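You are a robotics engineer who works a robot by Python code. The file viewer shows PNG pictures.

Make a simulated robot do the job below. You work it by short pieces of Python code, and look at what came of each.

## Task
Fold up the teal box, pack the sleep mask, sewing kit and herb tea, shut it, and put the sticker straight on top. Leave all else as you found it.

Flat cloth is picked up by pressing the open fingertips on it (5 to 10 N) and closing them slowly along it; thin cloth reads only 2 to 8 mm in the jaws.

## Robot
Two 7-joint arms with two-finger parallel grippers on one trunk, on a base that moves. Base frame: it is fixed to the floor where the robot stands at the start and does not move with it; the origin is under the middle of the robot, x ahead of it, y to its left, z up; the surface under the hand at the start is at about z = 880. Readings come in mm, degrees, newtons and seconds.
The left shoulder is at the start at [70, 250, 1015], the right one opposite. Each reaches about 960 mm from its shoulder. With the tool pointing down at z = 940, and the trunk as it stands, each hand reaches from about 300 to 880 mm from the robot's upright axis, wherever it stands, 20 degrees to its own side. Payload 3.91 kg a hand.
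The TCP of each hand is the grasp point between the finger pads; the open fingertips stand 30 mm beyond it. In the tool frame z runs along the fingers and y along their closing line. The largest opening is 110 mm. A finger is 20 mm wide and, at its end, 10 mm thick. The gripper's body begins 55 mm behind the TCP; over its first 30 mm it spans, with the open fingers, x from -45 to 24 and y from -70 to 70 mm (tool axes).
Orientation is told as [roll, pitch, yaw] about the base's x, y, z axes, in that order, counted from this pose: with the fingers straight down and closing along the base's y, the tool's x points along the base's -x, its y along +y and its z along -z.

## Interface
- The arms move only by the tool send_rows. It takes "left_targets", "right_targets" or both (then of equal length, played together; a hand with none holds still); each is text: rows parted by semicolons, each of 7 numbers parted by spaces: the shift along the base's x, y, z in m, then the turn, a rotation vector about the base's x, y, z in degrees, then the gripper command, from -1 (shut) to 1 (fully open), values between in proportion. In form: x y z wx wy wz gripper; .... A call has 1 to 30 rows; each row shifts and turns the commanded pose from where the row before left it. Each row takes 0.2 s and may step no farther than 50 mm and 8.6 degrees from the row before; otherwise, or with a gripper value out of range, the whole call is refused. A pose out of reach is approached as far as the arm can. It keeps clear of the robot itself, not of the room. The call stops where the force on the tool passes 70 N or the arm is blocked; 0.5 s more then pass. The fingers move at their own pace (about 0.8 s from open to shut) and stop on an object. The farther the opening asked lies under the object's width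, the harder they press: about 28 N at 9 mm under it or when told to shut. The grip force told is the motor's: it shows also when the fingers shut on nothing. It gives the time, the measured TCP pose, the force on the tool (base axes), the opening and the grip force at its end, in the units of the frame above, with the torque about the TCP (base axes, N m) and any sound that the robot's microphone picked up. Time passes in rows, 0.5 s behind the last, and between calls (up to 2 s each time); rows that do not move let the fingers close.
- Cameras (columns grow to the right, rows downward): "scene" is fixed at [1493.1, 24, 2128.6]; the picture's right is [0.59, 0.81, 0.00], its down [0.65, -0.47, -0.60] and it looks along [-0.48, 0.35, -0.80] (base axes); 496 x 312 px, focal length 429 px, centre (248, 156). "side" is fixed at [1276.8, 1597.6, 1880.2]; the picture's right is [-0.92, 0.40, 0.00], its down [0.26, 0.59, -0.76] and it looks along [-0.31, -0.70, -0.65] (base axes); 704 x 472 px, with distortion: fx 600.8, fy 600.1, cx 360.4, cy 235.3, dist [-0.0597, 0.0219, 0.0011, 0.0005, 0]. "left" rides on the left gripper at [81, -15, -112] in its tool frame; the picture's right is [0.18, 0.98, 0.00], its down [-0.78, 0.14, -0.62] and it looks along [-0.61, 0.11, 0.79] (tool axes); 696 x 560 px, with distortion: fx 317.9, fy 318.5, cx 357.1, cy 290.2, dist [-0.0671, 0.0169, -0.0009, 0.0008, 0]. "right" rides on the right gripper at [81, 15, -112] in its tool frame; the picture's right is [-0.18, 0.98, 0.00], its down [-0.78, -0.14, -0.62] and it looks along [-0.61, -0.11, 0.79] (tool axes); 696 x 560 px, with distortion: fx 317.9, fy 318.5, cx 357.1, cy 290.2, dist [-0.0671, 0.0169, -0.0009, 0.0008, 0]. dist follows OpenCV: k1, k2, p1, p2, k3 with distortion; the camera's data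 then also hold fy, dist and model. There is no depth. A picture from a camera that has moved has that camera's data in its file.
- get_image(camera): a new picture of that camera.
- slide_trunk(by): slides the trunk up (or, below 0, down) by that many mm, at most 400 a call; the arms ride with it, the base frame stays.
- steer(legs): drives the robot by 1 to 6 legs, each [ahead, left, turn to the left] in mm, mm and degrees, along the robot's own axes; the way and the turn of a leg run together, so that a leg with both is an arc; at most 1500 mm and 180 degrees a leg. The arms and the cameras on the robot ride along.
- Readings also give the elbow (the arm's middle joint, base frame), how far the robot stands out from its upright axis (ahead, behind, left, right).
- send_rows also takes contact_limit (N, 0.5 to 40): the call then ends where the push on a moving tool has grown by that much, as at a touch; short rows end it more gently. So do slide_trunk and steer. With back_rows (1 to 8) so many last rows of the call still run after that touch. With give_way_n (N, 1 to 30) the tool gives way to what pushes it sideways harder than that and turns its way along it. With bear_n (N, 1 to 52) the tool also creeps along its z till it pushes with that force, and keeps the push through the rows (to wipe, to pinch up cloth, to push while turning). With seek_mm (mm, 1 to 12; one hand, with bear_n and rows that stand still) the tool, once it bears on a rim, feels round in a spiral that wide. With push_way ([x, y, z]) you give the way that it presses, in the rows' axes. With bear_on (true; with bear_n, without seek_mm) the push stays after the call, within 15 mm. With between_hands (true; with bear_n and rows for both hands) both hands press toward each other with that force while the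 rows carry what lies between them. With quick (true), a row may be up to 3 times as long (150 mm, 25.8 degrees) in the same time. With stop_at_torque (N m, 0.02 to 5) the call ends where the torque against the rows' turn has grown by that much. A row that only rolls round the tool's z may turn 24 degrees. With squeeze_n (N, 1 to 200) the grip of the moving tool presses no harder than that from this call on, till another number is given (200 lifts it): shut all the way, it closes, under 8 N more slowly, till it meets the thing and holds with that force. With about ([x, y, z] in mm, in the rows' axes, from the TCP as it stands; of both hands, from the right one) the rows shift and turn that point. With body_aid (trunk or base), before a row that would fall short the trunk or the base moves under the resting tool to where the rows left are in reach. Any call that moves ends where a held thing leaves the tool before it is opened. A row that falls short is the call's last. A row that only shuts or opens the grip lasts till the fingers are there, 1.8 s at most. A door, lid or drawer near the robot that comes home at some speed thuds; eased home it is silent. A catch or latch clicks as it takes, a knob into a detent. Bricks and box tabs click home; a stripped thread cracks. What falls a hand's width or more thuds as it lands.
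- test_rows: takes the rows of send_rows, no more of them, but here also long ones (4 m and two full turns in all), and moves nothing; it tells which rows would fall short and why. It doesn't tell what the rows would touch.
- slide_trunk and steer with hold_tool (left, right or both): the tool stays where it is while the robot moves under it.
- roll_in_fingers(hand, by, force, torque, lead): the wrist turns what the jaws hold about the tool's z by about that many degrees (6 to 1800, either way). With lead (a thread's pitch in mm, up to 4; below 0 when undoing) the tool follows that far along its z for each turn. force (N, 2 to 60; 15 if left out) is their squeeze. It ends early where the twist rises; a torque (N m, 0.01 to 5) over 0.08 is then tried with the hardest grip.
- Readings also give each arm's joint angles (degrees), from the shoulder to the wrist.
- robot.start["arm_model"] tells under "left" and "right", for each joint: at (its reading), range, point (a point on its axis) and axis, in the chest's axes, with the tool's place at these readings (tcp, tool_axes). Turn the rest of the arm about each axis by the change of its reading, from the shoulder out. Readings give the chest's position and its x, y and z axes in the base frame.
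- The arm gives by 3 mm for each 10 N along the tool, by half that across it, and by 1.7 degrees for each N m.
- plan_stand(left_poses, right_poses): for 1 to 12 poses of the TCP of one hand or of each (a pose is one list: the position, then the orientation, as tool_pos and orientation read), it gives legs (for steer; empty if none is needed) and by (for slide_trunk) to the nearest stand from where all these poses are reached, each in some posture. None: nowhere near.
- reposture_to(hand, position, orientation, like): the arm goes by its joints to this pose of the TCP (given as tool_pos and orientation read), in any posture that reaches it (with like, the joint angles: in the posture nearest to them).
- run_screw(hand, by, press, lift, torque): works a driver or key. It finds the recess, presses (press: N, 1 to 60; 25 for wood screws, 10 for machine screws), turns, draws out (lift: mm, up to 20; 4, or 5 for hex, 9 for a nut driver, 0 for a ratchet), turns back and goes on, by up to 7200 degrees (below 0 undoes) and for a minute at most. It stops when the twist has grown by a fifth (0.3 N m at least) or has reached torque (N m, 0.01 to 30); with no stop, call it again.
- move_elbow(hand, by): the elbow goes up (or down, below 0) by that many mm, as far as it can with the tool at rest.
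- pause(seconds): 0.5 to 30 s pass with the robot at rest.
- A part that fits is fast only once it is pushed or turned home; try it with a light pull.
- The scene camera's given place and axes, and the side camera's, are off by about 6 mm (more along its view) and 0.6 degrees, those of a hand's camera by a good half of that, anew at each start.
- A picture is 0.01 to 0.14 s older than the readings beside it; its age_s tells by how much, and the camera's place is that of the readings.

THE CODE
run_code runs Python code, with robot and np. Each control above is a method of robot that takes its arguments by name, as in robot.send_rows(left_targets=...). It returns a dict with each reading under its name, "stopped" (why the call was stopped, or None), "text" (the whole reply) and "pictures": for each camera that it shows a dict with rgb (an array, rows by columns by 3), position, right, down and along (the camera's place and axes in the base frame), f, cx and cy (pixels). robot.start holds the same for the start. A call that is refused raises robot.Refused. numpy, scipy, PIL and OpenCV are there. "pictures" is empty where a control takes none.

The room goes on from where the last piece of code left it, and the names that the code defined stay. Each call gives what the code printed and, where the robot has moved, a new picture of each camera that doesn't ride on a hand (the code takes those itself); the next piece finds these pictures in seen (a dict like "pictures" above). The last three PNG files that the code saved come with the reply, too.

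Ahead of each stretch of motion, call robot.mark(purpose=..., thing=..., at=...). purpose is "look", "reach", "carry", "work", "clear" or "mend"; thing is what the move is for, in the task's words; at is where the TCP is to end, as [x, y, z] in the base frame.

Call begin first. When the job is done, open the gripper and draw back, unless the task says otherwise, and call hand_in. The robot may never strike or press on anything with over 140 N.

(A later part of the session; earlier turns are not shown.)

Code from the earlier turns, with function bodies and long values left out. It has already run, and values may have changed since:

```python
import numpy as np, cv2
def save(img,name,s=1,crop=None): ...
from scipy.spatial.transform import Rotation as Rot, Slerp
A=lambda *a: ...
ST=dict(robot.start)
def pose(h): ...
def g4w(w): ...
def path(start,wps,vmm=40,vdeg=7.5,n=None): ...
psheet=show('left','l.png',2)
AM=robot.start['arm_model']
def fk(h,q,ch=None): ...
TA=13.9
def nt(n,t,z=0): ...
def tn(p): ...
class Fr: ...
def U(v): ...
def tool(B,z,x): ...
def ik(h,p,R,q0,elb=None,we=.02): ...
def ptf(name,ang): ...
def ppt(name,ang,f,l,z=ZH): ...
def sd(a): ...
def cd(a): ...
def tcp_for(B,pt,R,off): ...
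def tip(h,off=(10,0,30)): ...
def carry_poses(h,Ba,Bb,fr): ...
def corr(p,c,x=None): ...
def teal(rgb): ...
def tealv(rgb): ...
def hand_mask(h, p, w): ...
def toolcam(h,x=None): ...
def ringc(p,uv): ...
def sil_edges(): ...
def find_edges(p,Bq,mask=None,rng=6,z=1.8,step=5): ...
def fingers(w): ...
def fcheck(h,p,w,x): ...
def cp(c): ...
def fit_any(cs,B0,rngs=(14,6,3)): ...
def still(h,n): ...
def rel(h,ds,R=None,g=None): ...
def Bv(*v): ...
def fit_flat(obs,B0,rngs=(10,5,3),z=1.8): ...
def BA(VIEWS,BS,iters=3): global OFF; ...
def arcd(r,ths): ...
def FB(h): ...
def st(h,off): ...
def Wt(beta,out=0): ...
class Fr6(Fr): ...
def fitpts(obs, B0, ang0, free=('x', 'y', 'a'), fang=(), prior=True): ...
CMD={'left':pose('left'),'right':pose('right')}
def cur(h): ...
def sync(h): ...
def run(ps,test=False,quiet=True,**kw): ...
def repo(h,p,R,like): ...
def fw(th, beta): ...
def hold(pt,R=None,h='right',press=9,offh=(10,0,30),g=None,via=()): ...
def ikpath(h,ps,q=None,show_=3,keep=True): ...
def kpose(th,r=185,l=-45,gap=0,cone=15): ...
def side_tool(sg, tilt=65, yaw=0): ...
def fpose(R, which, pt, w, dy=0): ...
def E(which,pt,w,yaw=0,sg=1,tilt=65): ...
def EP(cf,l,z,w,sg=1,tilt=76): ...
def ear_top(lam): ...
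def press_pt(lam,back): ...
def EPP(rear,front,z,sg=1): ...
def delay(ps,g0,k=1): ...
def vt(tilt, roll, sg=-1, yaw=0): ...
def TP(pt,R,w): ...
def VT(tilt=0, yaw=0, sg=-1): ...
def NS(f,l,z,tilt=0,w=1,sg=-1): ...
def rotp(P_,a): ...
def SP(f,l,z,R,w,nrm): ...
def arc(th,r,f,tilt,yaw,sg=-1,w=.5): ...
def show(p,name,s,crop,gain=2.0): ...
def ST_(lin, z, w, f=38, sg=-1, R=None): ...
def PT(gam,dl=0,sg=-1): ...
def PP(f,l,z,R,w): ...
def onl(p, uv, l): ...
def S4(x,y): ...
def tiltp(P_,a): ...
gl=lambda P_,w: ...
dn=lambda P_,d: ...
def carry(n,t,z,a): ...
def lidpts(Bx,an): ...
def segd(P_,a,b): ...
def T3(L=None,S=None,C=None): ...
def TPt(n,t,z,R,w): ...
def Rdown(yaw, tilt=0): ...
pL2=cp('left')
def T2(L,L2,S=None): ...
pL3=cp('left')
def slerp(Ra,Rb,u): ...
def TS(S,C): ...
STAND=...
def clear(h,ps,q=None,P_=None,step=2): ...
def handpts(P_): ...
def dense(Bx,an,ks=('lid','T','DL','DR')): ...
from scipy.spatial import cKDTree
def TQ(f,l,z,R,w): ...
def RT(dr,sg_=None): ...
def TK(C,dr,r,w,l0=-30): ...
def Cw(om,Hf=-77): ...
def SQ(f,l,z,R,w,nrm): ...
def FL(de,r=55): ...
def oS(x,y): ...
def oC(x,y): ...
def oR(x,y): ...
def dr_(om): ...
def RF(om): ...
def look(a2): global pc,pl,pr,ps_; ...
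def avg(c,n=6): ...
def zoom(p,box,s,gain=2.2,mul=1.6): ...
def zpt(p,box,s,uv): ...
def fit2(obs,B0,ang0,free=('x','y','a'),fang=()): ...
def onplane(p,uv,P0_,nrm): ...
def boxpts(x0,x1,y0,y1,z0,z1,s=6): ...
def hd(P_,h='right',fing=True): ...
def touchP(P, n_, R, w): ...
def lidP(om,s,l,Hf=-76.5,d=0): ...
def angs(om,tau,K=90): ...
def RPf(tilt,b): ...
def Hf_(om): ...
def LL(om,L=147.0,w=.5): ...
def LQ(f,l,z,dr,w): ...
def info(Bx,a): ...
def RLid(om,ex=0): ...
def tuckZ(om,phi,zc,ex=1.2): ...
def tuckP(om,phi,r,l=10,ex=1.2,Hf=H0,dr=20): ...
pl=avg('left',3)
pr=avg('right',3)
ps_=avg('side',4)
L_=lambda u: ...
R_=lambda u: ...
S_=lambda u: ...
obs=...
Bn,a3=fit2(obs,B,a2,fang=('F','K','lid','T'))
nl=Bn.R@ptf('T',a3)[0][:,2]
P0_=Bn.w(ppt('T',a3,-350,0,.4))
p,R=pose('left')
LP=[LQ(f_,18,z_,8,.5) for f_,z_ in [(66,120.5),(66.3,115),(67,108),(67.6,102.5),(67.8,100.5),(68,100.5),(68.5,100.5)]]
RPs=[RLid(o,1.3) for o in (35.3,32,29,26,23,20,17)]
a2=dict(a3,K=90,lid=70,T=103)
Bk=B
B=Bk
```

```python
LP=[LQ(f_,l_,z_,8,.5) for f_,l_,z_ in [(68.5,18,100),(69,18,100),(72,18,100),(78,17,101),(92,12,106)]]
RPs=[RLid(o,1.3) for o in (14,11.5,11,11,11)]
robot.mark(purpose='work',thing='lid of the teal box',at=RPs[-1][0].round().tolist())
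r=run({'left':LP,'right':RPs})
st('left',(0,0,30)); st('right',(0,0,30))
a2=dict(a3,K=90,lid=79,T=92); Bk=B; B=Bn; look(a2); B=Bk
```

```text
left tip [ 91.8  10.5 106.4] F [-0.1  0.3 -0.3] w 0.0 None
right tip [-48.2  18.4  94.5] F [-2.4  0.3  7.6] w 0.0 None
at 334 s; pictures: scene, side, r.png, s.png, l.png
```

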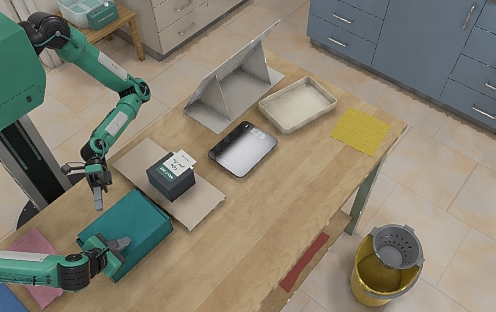

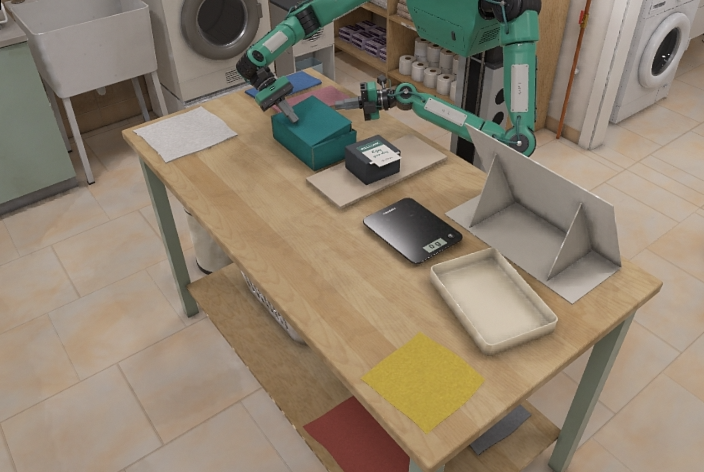

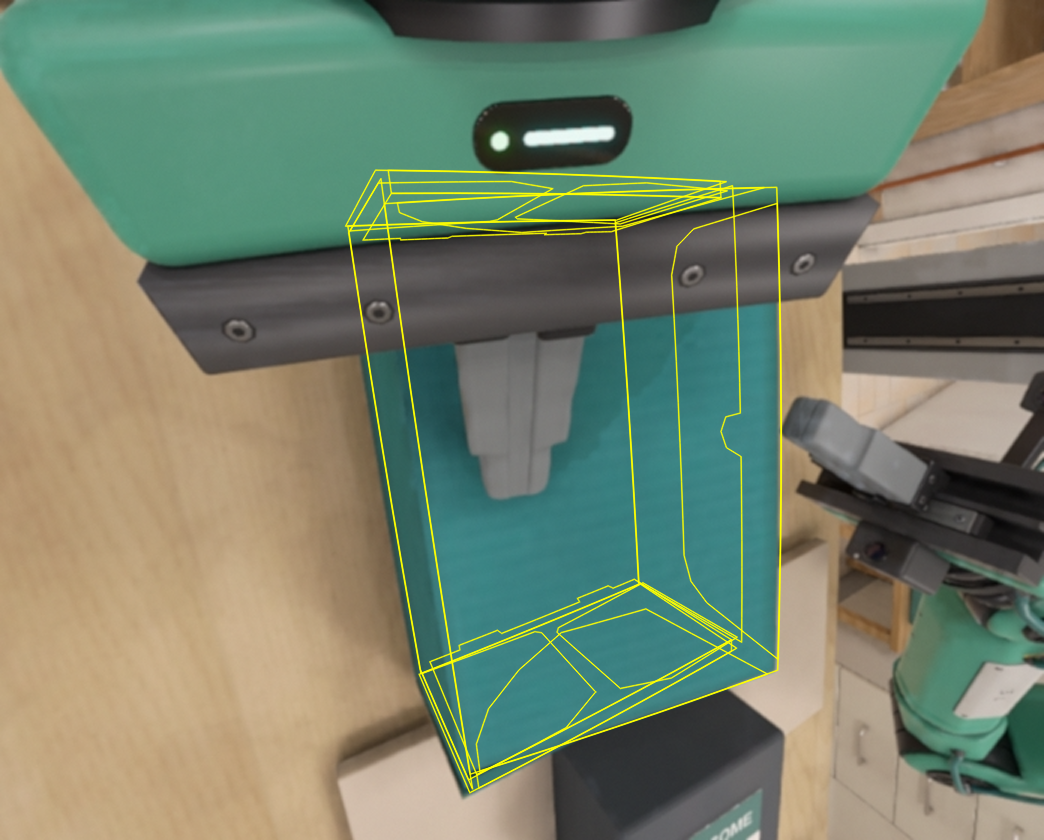

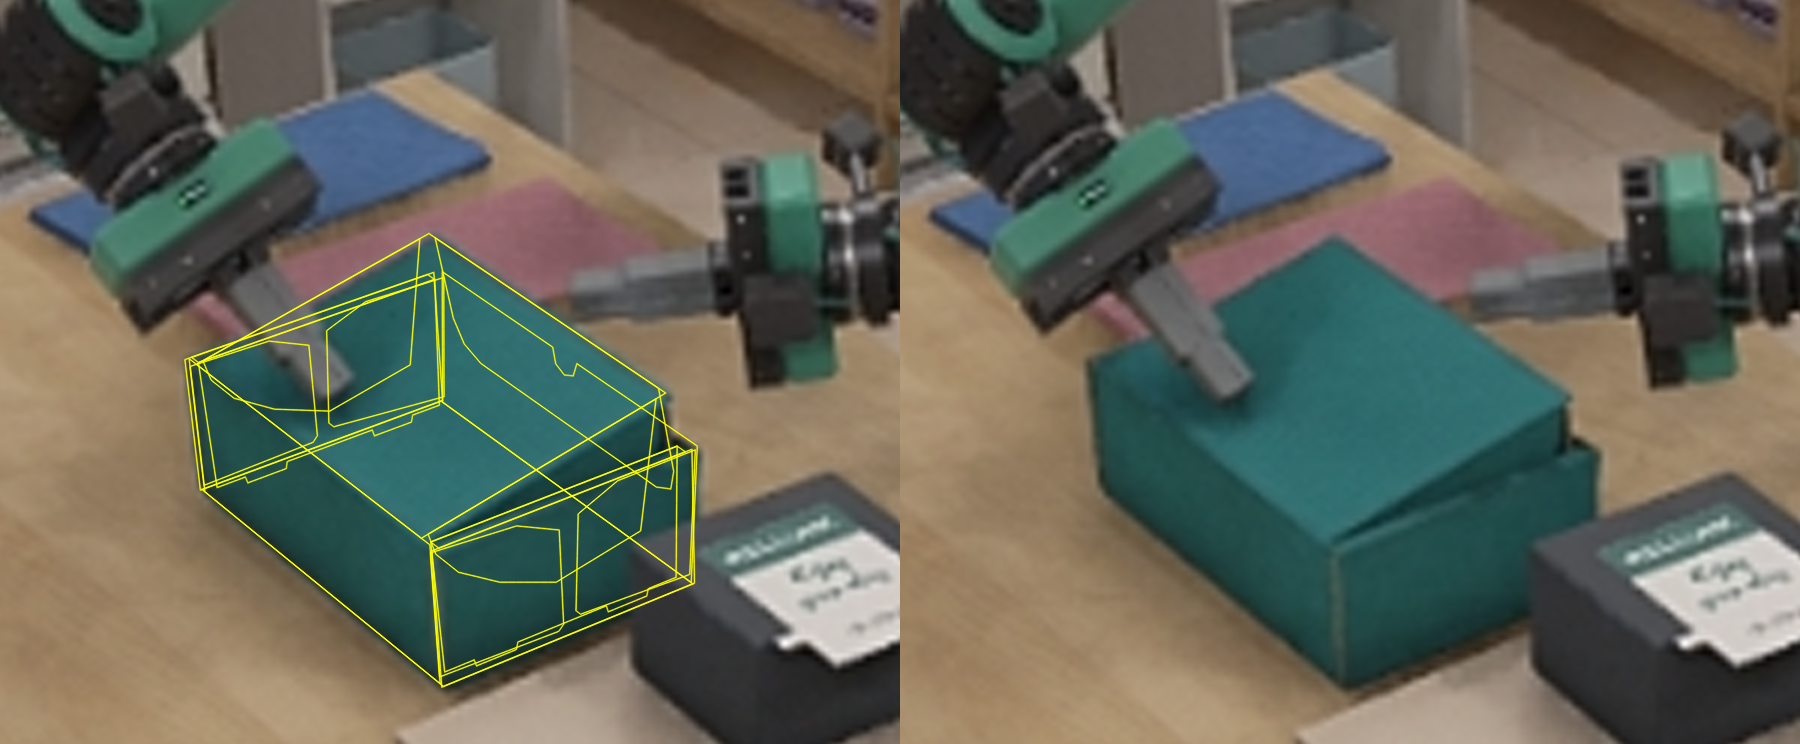

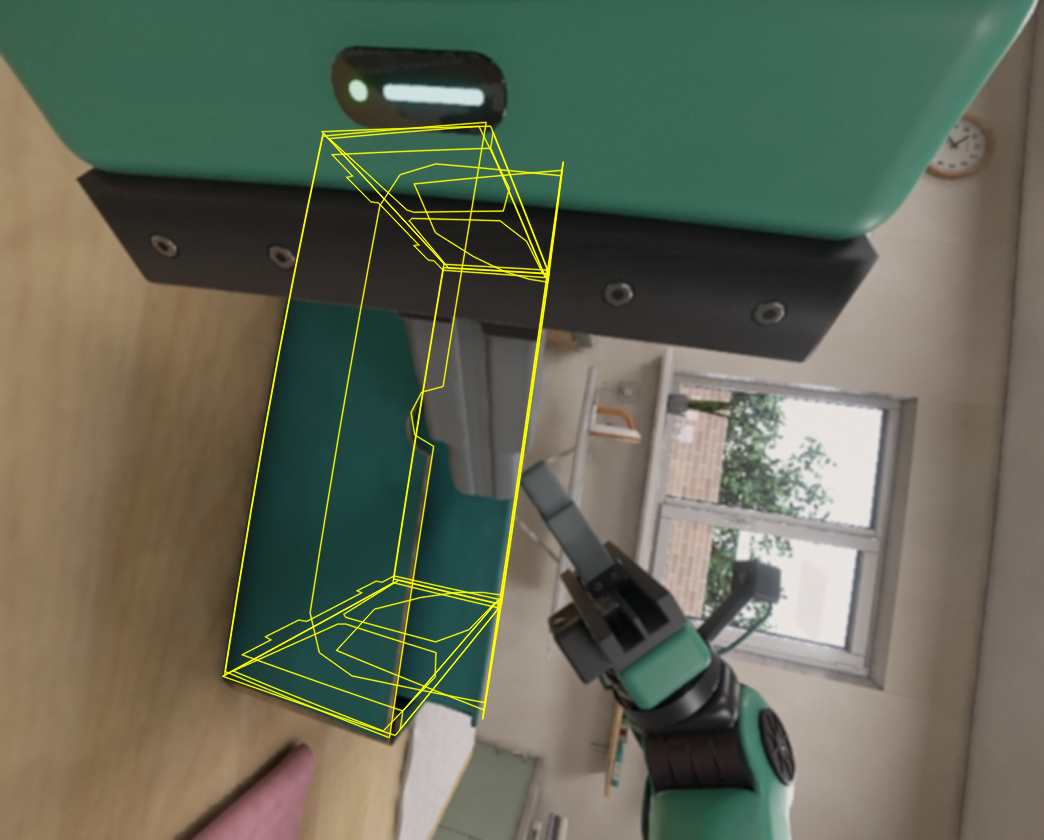

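```python
RPs=[RLid(o,1.3) for o in (7,3,-1,-4,-7,-10)]
robot.mark(purpose='work',thing='lid of the teal box',at=RPs[2][0].round().tolist())
r=run({'right':RPs},contact_limit=14); sync('left')
st('left',(0,0,30)); st('right',(0,0,30))
a2=dict(a3,K=90,lid=90,T=90); Bk=B; B=Bn; look(a2); B=Bk
save(zoom(pl,(130,180,440,520),3,1.8,1.8),'r.png')
```

```text
> stopped in row 6 (right hand): the force on the tool changed by as much as was asked; the commanded pose now lies on the row's line, as far along as the tool got
left tip [ 91.4  10.7 106.4] F [0.7 0.7 0. ] w 0.0 stopped in row 6 (right hand): the force on the tool changed by as much as was asked; the commanded pose now lies on the row's line, as far along as the tool got
right tip [-48.3  18.   87.5] F [-0.9  0.3  3.7] w 0.0 stopped in row 6 (right hand): the force on the tool changed by as much as was asked; the commanded pose now lies on the row's line, as far along as the tool got
at 336 s; pictures: scene, side, s.png, l.png, r.png
```

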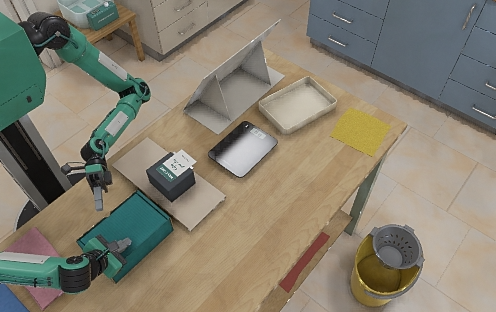

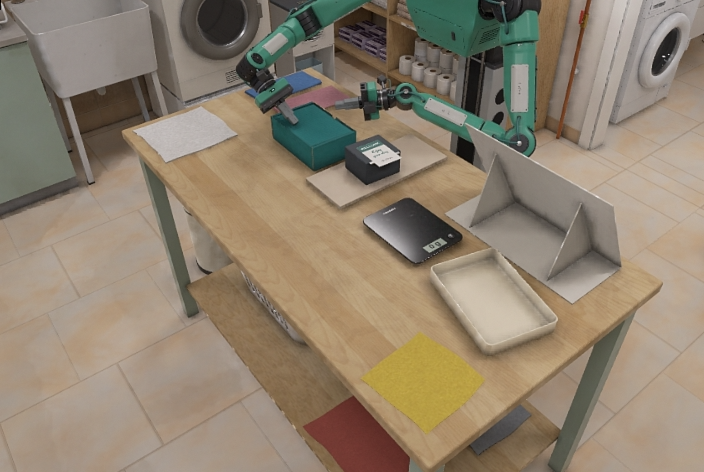

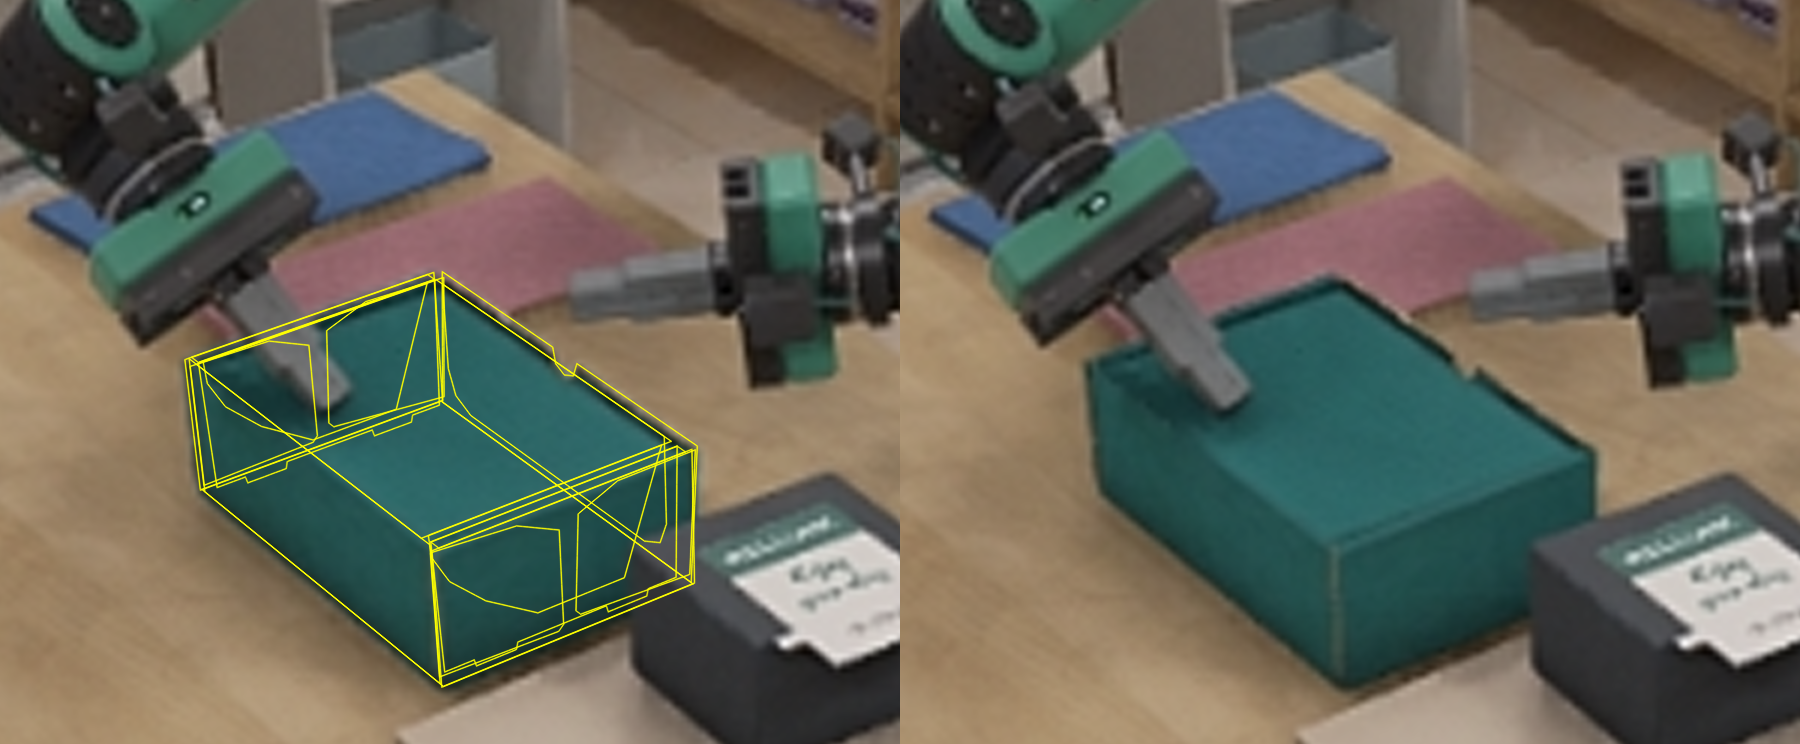

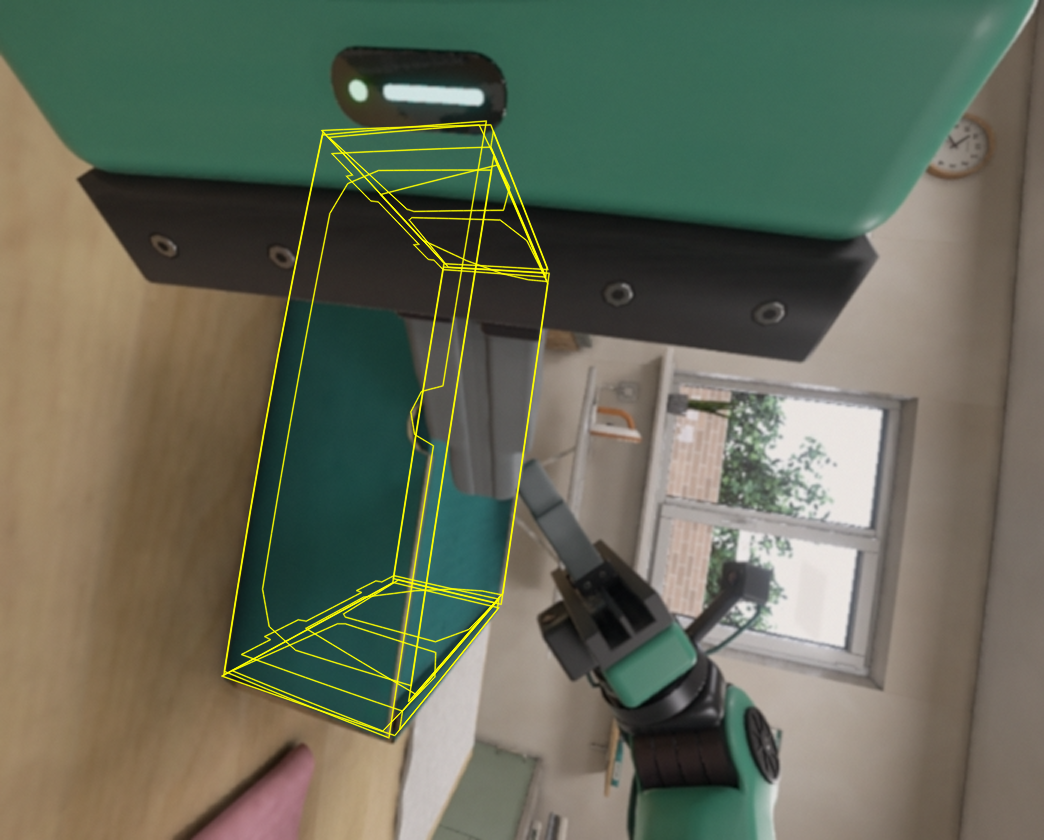

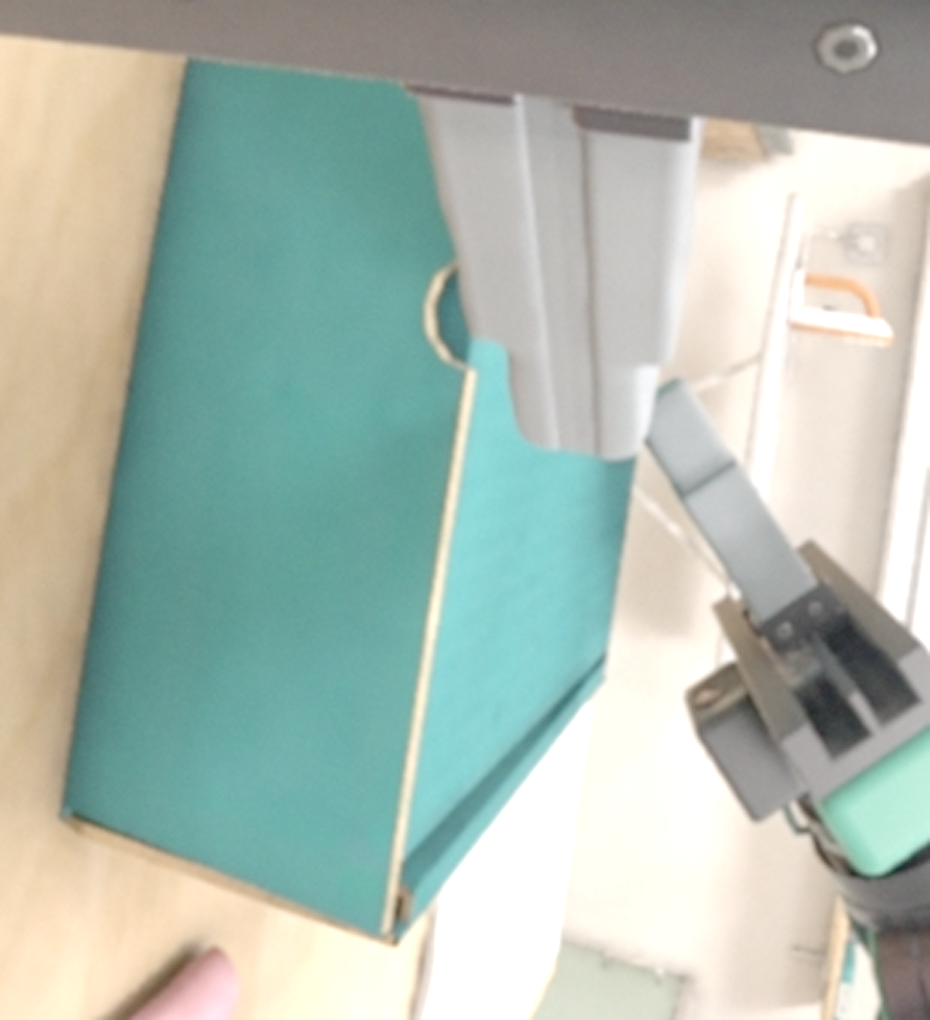

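```python
import os
print([(f,os.path.getsize(f)) for f in os.listdir('.') if f.endswith('.png')], os.getcwd())
def ispic(v): return isinstance(v,dict) and 'rgb' in v
out=[]
for k,v in list(globals().items()):
    if ispic(v): out.append((k,v['rgb'].shape[:2],tn(np.array(v['position'],float)).round().tolist()))
    elif isinstance(v,dict) and v and any(ispic(x) for x in v.values()): out+=[(k+'/'+str(kk),x['rgb'].shape[:2],tn(np.array(x['position'],float)).round().tolist()) for kk,x in v.items() if ispic(x)]
    elif isinstance(v,list) and v and ispic(v[0]): out.append((k,len(v)))
for o in out: print(o)
print(tn(STAND).round()[::6])
```

```text
[('r.png', 654272), ('a.png', 446911), ('c.png', 518894), ('s.png', 599506), ('s2.png', 397925), ('l.png', 819856), ('b.png', 597811)] /workdir/runs/start0
('seen/scene', (312, 496), [1006.0, -335.0, 2129.0])
('seen/side', (472, 704), [1174.0, 1244.0, 1880.0])
('P/scene', (312, 496), [1006.0, -335.0, 2129.0])
('P/side', (472, 704), [1174.0, 1244.0, 1880.0])
('P/left', (560, 696), [67.0, -123.0, 1023.0])
('P/right', (560, 696), [425.0, -199.0, 1110.0])
('S', (472, 704), [1174.0, 1244.0, 1880.0])
('C', (312, 496), [1006.0, -335.0, 2129.0])
('P0/scene', (312, 496), [1006.0, -335.0, 2129.0])
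('P0/side', (472, 704), [1174.0, 1244.0, 1880.0])
('P0/left', (560, 696), [16.0, 429.0, 1174.0])
('P0/right', (560, 696), [52.0, -8.0, 1231.0])
('psheet', (560, 696), [-206.0, 571.0, 1187.0])
('pl', (560, 696), [74.0, -125.0, 1026.0])
('p1r', (560, 696), [783.0, 341.0, 1373.0])
('p1l', (560, 696), [802.0, 17.0, 1375.0])
('pa_l', (560, 696), [671.0, 197.0, 1063.0])
('pa_r', (560, 696), [656.0, 648.0, 943.0])
('pr', (560, 696), [427.0, -198.0, 1110.0])
('pa_s', (472, 704), [1179.0, 1245.0, 1882.0])
('sc', (312, 496), [1005.0, -337.0, 2130.0])
('ps_', (472, 704), [1179.0, 1245.0, 1882.0])
('pR', (560, 696), [362.0, -318.0, 1169.0])
('pc', (312, 496), [1005.0, -337.0, 2130.0])
('pS', (472, 704), [1179.0, 1245.0, 1882.0])
('pC', (312, 496), [1005.0, -337.0, 2130.0])
('pL2', (560, 696), [140.0, 190.0, 1117.0])
('pLb', (560, 696), [334.0, -71.0, 1111.0])
('pL3', (560, 696), [298.0, 139.0, 1057.0])
Traceback (most recent call last):
  File "code171", line 10, in <module>
    print(tn(STAND).round()[::6])
          ~~^^^^^^^
  File "code10", line 18, in tn
    def tn(p): p=np.array(list(p)+[0]*(3-len(p)),float); return A(p@N_-449,p@T_,p[2])
                                                                ~^^^^^^^^^^^^^^^^^^^^
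  File "code4", line 12, in <lambda>
    A=lambda *a: np.array(a,float)
                 ~~~~~~~~^^^^^^^^^
ValueError: setting an array element with a sequence. The requested array has an inhomogeneous shape after 1 dimensions. The detected shape was (3,) + inhomogeneous part.
at 336 s; pictures: none, as the robot has not moved
```

```python
show(psheet,'a.png',2,None,1.2)
show(pL3,'b.png',1.6,None,1.2)
show(pL2,'c.png',1.6,None,1.2)
print(np.array([tn(x) for x in STAND[::4]]).round().tolist())
```

```text
[[46.0, 383.0, 882.0], [89.0, 381.0, 956.0], [132.0, 380.0, 1031.0], [174.0, 378.0, 1105.0], [57.0, 412.0, 901.0], [100.0, 411.0, 975.0], [142.0, 409.0, 1049.0], [185.0, 408.0, 1124.0], [67.0, 441.0, 919.0], [110.0, 440.0, 994.0], [153.0, 439.0, 1068.0], [196.0, 438.0, 1142.0], [78.0, 471.0, 938.0], [121.0, 470.0, 1012.0], [164.0, 469.0, 1087.0], [46.0, 501.0, 882.0], [89.0, 500.0, 956.0], [132.0, 499.0, 1031.0], [175.0, 498.0, 1105.0], [57.0, 530.0, 901.0], [99.0, 529.0, 975.0], [142.0, 529.0, 1049.0], [185.0, 528.0, 1124.0], [67.0, 559.0, 919.0], [110.0, 559.0, 994.0], [153.0, 559.0, 1068.0], [196.0, 558.0, 1142.0], [78.0, 589.0, 938.0], [121.0, 589.0, 1012.0], [164.0, 589.0, 1087.0]]
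at 336 s; pictures: a.png, b.png, c.png
```

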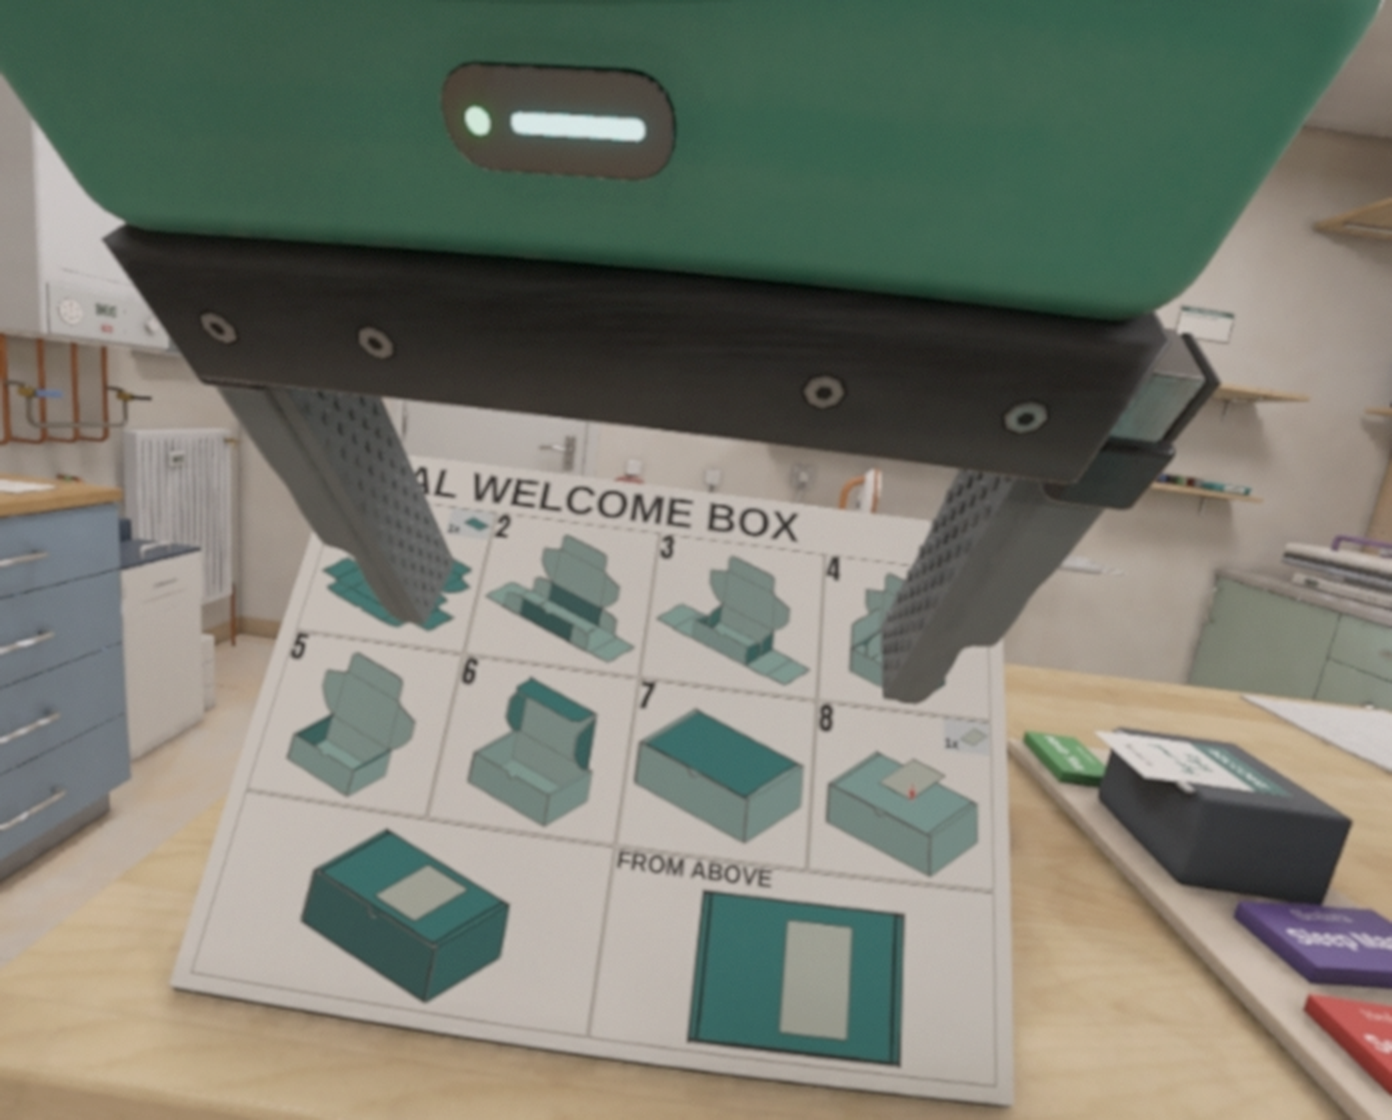

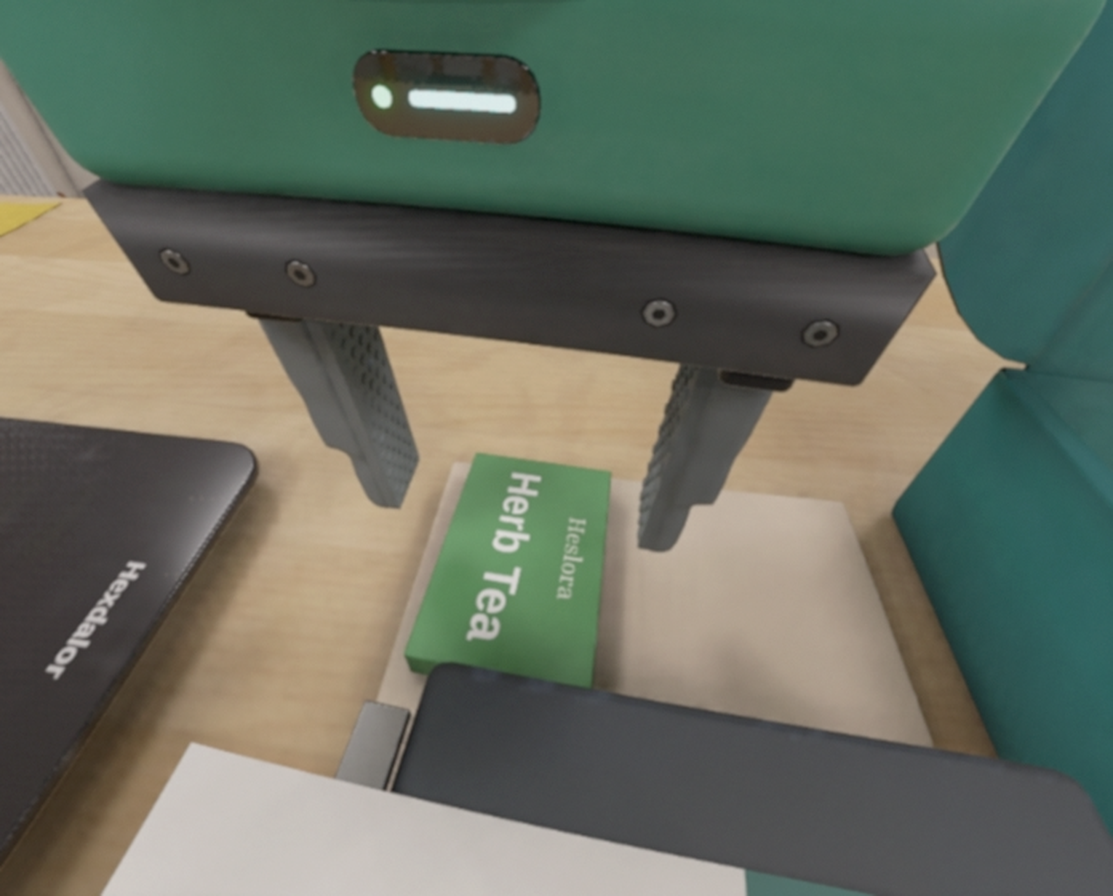

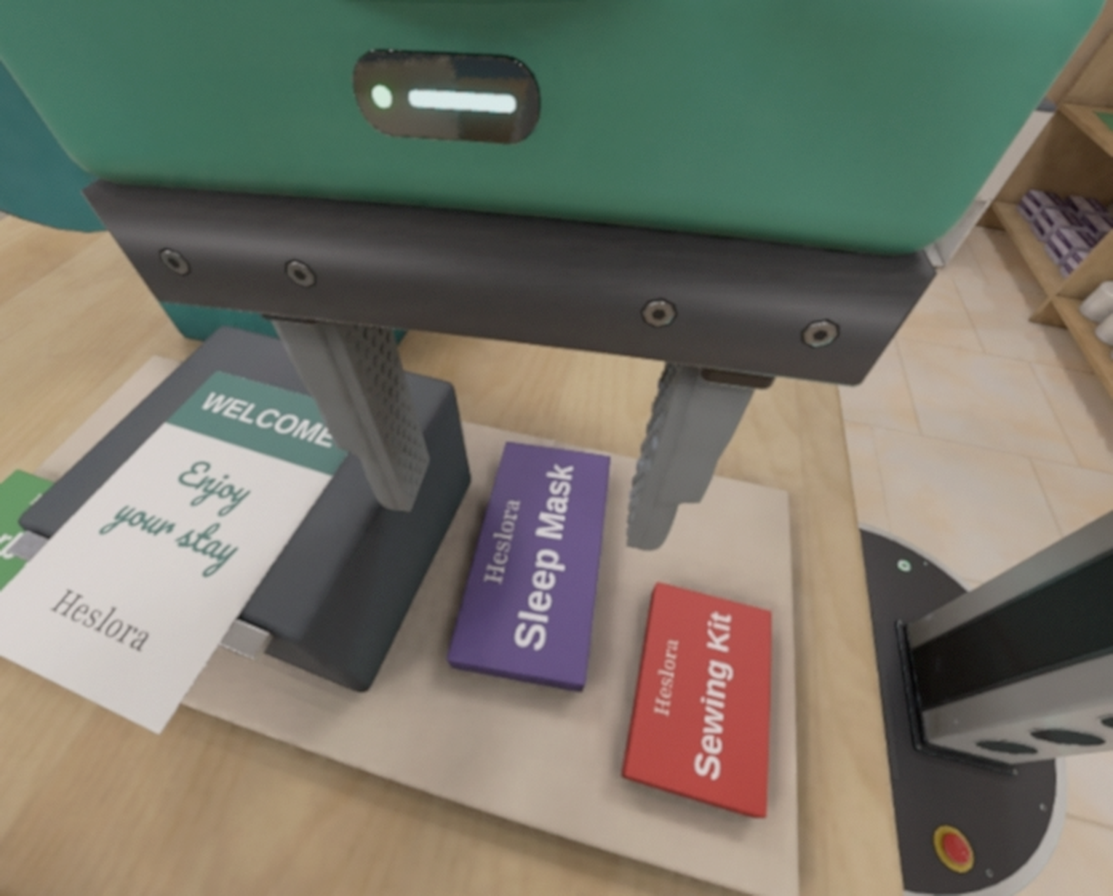

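```python
B=Fr(Bn.o,Bn.a)
SF=Fr(nt(276.5,194.8,972),TA+90-3.4)
def RS_(F,dr,sg):
    u=A(cd(dr),0,sd(dr)); return tool(F,-u*cd(sg)-A(0,sd(sg),0),-u*sd(sg)+A(0,cd(sg),0))
def HS(F,E,dr,sg,gu,gv,w):
    # E: middle of the sticker's free edge in F; tip centre lies gu along, gv across from it
    u=A(cd(dr),0,sd(dr)); R=RS_(F,dr,sg); return (F.w(A(*E)+gu*u+A(0,gv,0))-R@A(0,0,30),R,g4w(w))
def Qt(n,t,z,R,w): return TPt(n,t,z,R,w)
def arm(h,q): return fk(h,q)[2]
def follow(h,ps,q):
    for p in ps: q,e=ik(h,p[0],p[1],q)
    return q,e
boxP=B.w(boxpts(-79,82,-120,120,0,84,4)); trB=cKDTree(boxP)
q0=np.array(ST['left_joint angles'],float)
for sg in (52,56,60,65):
    gu=-20+10*sd(sg); gv=6
    G=HS(SF,(0,0,0),0,sg,gu,gv,.5); R=G[1]
    ps=path(cur('left'),[Qt(190,40,985,R,30),Qt(195,185,972,R,30),G])
    q,e=follow('left',ps,q0); pts=arm('left',q)
    print('sg',sg,'tip',tn(G[0]+R@A(0,0,30)).round(),'q',q.round(),'stand',int(segd(STAND,pts[3],pts[5])),int(segd(STAND,pts[5],G[0])),'elb',tn(pts[3]).round())
    U1=HS(SF,(-30,0,75),40,sg,gu,gv,.5); ps=path(G,[U1]); q1,e=follow('left',ps,q); pts=arm('left',q1); print('   peeled q',q1.round(),'stand',int(segd(STAND,pts[3],pts[5])),int(segd(STAND,pts[5],U1[0])))
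    for al in (15,20,25):
        PL=HS(B,(-56+113*cd(al),19,82+113*sd(al)),al,sg,gu,gv,.5); up=(PL[0]+A(0,0,60),PL[1],PL[2])
        q2,e=follow('left',path(U1,[up,PL]),q1); pts=arm('left',q2)
        print('   al',al,'box',trB.query(hd(PL,'left',False))[0].min().round(),'q',q2.round(),round(e,1),'elb',tn(pts[3]).round(),'wr',tn(pts[5]).round())
```

```text
sg 52 tip [270. 183. 972.] q [ -0.  56. -20. 104. -15.  21. 156.] stand 47 52 elb [-238.  452. 1038.]
   peeled q [  81.   78. -104.  122.   12.  -13.  125.] stand 130 131
   al 15 box 2.0 q [  32.  -17.  -56.   73.  -68. -113.  157.] 0.0 elb [-46.  -8. 952.] wr [ 141. -320. 1023.]
   al 20 box 4.0 q [  32.  -18.  -53.   74.  -68. -113.  151.] 0.0 elb [-46. -17. 956.] wr [ 147. -320. 1043.]
   al 25 box 9.0 q [  32.  -20.  -50.   74.  -68. -113.  145.] 0.0 elb [-47. -27. 960.] wr [ 155. -321. 1062.]
sg 56 tip [270. 183. 972.] q [ -3.  54. -17. 106. -18.  16. 156.] stand 61 64 elb [-249.  444. 1025.]
   peeled q [ 54.  77. -76. 123.  11. -17. 121.] stand 140 140
   al 15 box 1.0 q [  31.  -20.  -52.   69.  -73. -113.  157.] 0.0 elb [-52. -28. 957.] wr [ 153. -330. 1020.]
   al 20 box 1.0 q [  32.  -21.  -49.   70.  -73. -113.  151.] 0.0 elb [-52. -35. 961.] wr [ 159. -330. 1039.]
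   al 25 box 3.0 q [  32.  -23.  -47.   70.  -72. -114.  146.] 0.0 elb [-51. -43. 966.] wr [ 166. -330. 1057.]
sg 60 tip [270. 184. 972.] q [ -5.  51. -15. 108. -20.  11. 157.] stand 74 77 elb [-258.  435. 1013.]
   peeled q [ 40.  76. -61. 125.   4. -21. 124.] stand 148 150
   al 15 box 1.0 q [  31.  -23.  -48.   64.  -77. -114.  158.] 0.0 elb [-56. -45. 964.] wr [ 165. -338. 1017.]
   al 20 box 1.0 q [  32.  -23.  -48.   66.  -75. -115.  152.] 1.9 elb [-50. -45. 968.] wr [ 169. -336. 1034.]
   al 25 box 1.0 q [  33.  -23.  -47.   67.  -73. -115.  147.] 6.4 elb [-46. -45. 970.] wr [ 173. -333. 1050.]
sg 65 tip [270. 184. 972.] q [ -7.  49. -13. 110. -24.   5. 159.] stand 92 94 elb [-268.  422.  999.]
   peeled q [ 28.  73. -50. 126.  -4. -26. 127.] stand 157 161
   al 15 box 1.0 q [  32.  -23.  -48.   63.  -78. -115.  158.] 12.7 elb [-53. -45. 965.] wr [ 172. -336. 1010.]
   al 20 box 1.0 q [  32.  -23.  -47.   64.  -77. -115.  153.] 15.8 elb [-50. -45. 968.] wr [ 175. -334. 1025.]
   al 25 box 2.0 q [  33.  -23.  -47.   66.  -76. -115.  147.] 19.6 elb [-46. -45. 970.] wr [ 179. -331. 1040.]
at 336 s; pictures: none, as the robot has not moved
```

```python
T3=nt(0,1,0)-nt(0,0,0)
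def sh(P_,D): return (P_[0]+D*T3,P_[1],P_[2])   # as seen by a robot moved D to its right
qr0=np.array(ST['right_joint angles'],float)
def segseg(a,b,c,d): 
    P_=np.linspace(a,b,25); return segd(P_,c,d)
for sg,gv in ((54,11),(54,15),(57,14)):
    gu=-20+10*sd(sg)
    G=HS(SF,(0,0,0),0,sg,gu,gv,.5); R=G[1]
    ps=path(cur('left'),[Qt(190,40,985,R,30),Qt(195,185,972,R,30),G])
    q,e=follow('left',ps,q0); pts=arm('left',q)
    print('sg',sg,gv,'q',q.round(),'stand',int(segd(STAND,pts[3],pts[5])),int(segd(STAND,pts[5],G[0])),'elb',tn(pts[3]).round())
    U1=HS(SF,(-30,0,75),40,sg,gu,gv,.5); q1,e=follow('left',path(G,[U1]),q)
    for D in (120,180,240):
        al=25; PL=HS(B,(-56+113*cd(al),19,82+113*sd(al)),al,sg,gu,gv,.5); up=(PL[0]+A(0,0,40),PL[1],PL[2])
        q2,e=follow('left',path(U1,[sh(up,D),sh(PL,D)]),q1); pts=arm('left',q2)
        print('   D',D,'box',trB.query(hd(PL,'left',False))[0].min().round(),'q',q2.round(),round(e,1),'elb',tn(pts[3]-D*T3).round())
        if sg==54 and gv==11:
          for tl in (0,15,30):
            PR=TQ(-48,19,84,side_tool(1,tl),.5); H1=(CMD['right'][0]+A(0,0,110),CMD['right'][1],0)
            q3,e=follow('right',path(cur('right'),[H1,sh(PR,D)]),qr0); p3=arm('right',q3)
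            print('       right tilt',tl,q3.round(),round(e,1),'elb',tn(p3[3]-D*T3).round(),'arm gap',int(segseg(pts[3],pts[5],p3[3],p3[5])),'hand gap',cKDTree(hd(PL,'left')).query(hd(PR))[0].min().round())
```

```text
sg 54 11 q [ -3.  55. -17. 105. -16.  18. 156.] stand 55 58 elb [-248.  449. 1032.]
   D 120 box 6.0 q [  29.   -7.  -48.   90.  -65. -113.  139.] 0.0 elb [-50. -55. 928.]
code16:3: RuntimeWarning: invalid value encountered in divide
  def U(v): v=np.array(v,float); return v/np.linalg.norm(v)
numpy/linalg/_linalg.py:2431: RuntimeWarning: invalid value encountered in det
  r = _umath_linalg.det(a, signature=signature)
Traceback (most recent call last):
  File "code174", line 20, in <module>
    q3,e=follow('right',path(cur('right'),[H1,sh(PR,D)]),qr0); p3=arm('right',q3)
                        ~~~~^^^^^^^^^^^^^^^^^^^^^^^^^^^^
  File "code4", line 27, in path
    d=[max(np.linalg.norm(b[0]-a[0])/vmm,np.degrees(Rot.from_matrix(b[1]@a[1].T).magnitude())/vdeg,1e-3) for a,b in zip(pts,pts[1:])]
                                                    ~~~~~~~~~~~~~~~^^^^^^^^^^^^^
numpy.linalg.LinAlgError: SVD did not converge
at 336 s; pictures: none, as the robot has not moved
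```

```python
def selfm(h,P_,q,step,n):
    out=[]; rg=np.array(AM[h]['range'])
    for i in range(n):
        def f(x):
            p,R,_=fk(h,x)[:3]; return np.r_[p-P_[0],200*Rot.from_matrix(R@P_[1].T).as_rotvec()]
        J=np.array([(f(q+d*.01)-f(q))/.01 for d in np.eye(7)]).T; v=np.linalg.svd(J)[2][-1]
        if i==0:
            if (arm(h,q+v)[3][2]-arm(h,q)[3][2])*step<0: v=-v
        elif v@vp<0: v=-v
        vp=v; q,e=ik(h,P_[0],P_[1],q+abs(step)*v); out.append((q.copy(),e))
    return out
sg,gv=55,13; gu=-20+10*sd(sg)
G=HS(SF,(0,0,0),0,sg,gu,gv,.5); R=G[1]
q,e=follow('left',path(cur('left'),[Qt(190,40,985,R,30),Qt(195,185,972,R,30),G]),q0)
for stp in(-20,20):
  for qq,e in selfm('left',G,q,stp,4 if stp<0 else 9):
    pts=arm('left',qq); print('pick',qq.round(),round(e,1),'stand',int(segd(STAND,pts[3],pts[5])),'elb',tn(pts[3]).round())
U1=HS(SF,(-30,0,75),40,sg,gu,gv,.5); q1,e=follow('left',path(G,[U1]),q)
al=25; PL=HS(B,(-56+113*cd(al),19,82+113*sd(al)),al,sg,gu,gv,.5); up=(PL[0]+A(0,0,40),PL[1],PL[2])
for D in(0,200):
    q2,e=follow('left',path(U1,[sh(up,D),sh(PL,D)]),q1); print(D,q2.round(),e,tn(arm('left',q2)[3]-D*T3).round())
    for qq,e in selfm('left',sh(PL,D),q2,25,9):
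        pts=arm('left',qq); print('  place',qq.round(),round(e,1),'elb',tn(pts[3]-D*T3).round())
```

```text
pick [ -6.  51. -12. 106. -31.  19. 168.] 0.0 stand 60 elb [-261.  432. 1010.]
pick [ -6.  49. -10. 106. -36.  20. 172.] 0.0 stand 60 elb [-264.  426. 1003.]
pick [ -6.  49. -10. 106. -36.  20. 172.] 0.0 stand 60 elb [-264.  426. 1003.]
pick [ -6.  49. -10. 106. -36.  20. 172.] 0.0 stand 60 elb [-264.  426. 1003.]
pick [ -2.  58. -21. 106.  -2.  17. 143.] 0.0 stand 59 elb [-245.  459. 1047.]
pick [  1.  61. -26. 106.  12.  17. 131.] 0.0 stand 58 elb [-236.  470. 1065.]
pick [  4.  64. -32. 106.  26.  18. 119.] 0.0 stand 58 elb [-225.  479. 1083.]
pick [ 10.  67. -40. 106.  39.  20. 108.] 0.0 stand 57 elb [-213.  488. 1104.]
pick [ 17.  70. -51. 106.  50.  23. 100.] 0.0 stand 57 elb [-198.  495. 1126.]
pick [ 28.  72. -63. 106.  58.  27.  94.] 0.0 stand 56 elb [-183.  499. 1147.]
pick [ 39.  73. -77. 106.  64.  30.  90.] 0.0 stand 56 elb [-168.  502. 1166.]
pick [ 51.  74. -92. 106.  69.  34.  87.] 0.0 stand 55 elb [-153.  503. 1184.]
pick [  63.   73. -106.  106.   73.   37.   85.] 0.0 stand 55 elb [-137.  501. 1201.]
0 [  33.  -23.  -48.   70.  -71. -114.  146.] 2.4961744612565416e-06 [-49. -44. 968.]
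  place [  34.  -22.  -50.   70.  -69. -115.  147.] 0.0 elb [-43. -39. 970.]
  place [  34.  -22.  -50.   70.  -69. -115.  147.] 0.0 elb [-43. -39. 970.]
  place [  34.  -22.  -50.   70.  -69. -115.  147.] 0.0 elb [-43. -39. 970.]
  place [  34.  -22.  -50.   70.  -69. -115.  147.] 0.0 elb [-43. -39. 970.]
  place [  34.  -22.  -50.   70.  -69. -115.  147.] 0.0 elb [-43. -39. 970.]
  place [  34.  -22.  -50.   70.  -69. -115.  147.] 0.0 elb [-43. -39. 970.]
  place [  34.  -22.  -50.   70.  -69. -115.  147.] 0.0 elb [-43. -39. 970.]
  place [  34.  -22.  -50.   70.  -69. -115.  147.] 0.0 elb [-43. -39. 970.]
  place [  34.  -22.  -50.   70.  -69. -115.  147.] 0.0 elb [-43. -39. 970.]
200 [  28.    3.  -46.   98.  -60. -113.  138.] 2.0957678914373756e-06 [-53. -66. 921.]
  place [  30.    5.  -49.   98.  -57. -115.  140.] 0.0 elb [-43. -56. 928.]
  place [  30.    5.  -49.   98.  -57. -115.  140.] 0.0 elb [-43. -56. 928.]
  place [  30.    5.  -49.   98.  -57. -115.  140.] 0.0 elb [-43. -56. 928.]
  place [  30.    5.  -49.   98.  -57. -115.  140.] 0.0 elb [-43. -56. 928.]
  place [  30.    5.  -49.   98.  -57. -115.  140.] 0.0 elb [-43. -56. 928.]
  place [  30.    5.  -49.   98.  -57. -115.  140.] 0.0 elb [-43. -56. 928.]
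  place [  30.    5.  -49.   98.  -57. -115.  140.] 0.0 elb [-43. -56. 928.]
  place [  30.    5.  -49.   98.  -57. -115.  140.] 0.0 elb [-43. -56. 928.]
  place [  30.    5.  -49.   98.  -57. -115.  140.] 0.0 elb [-43. -56. 928.]
at 336 s; pictures: none, as the robot has not moved
```

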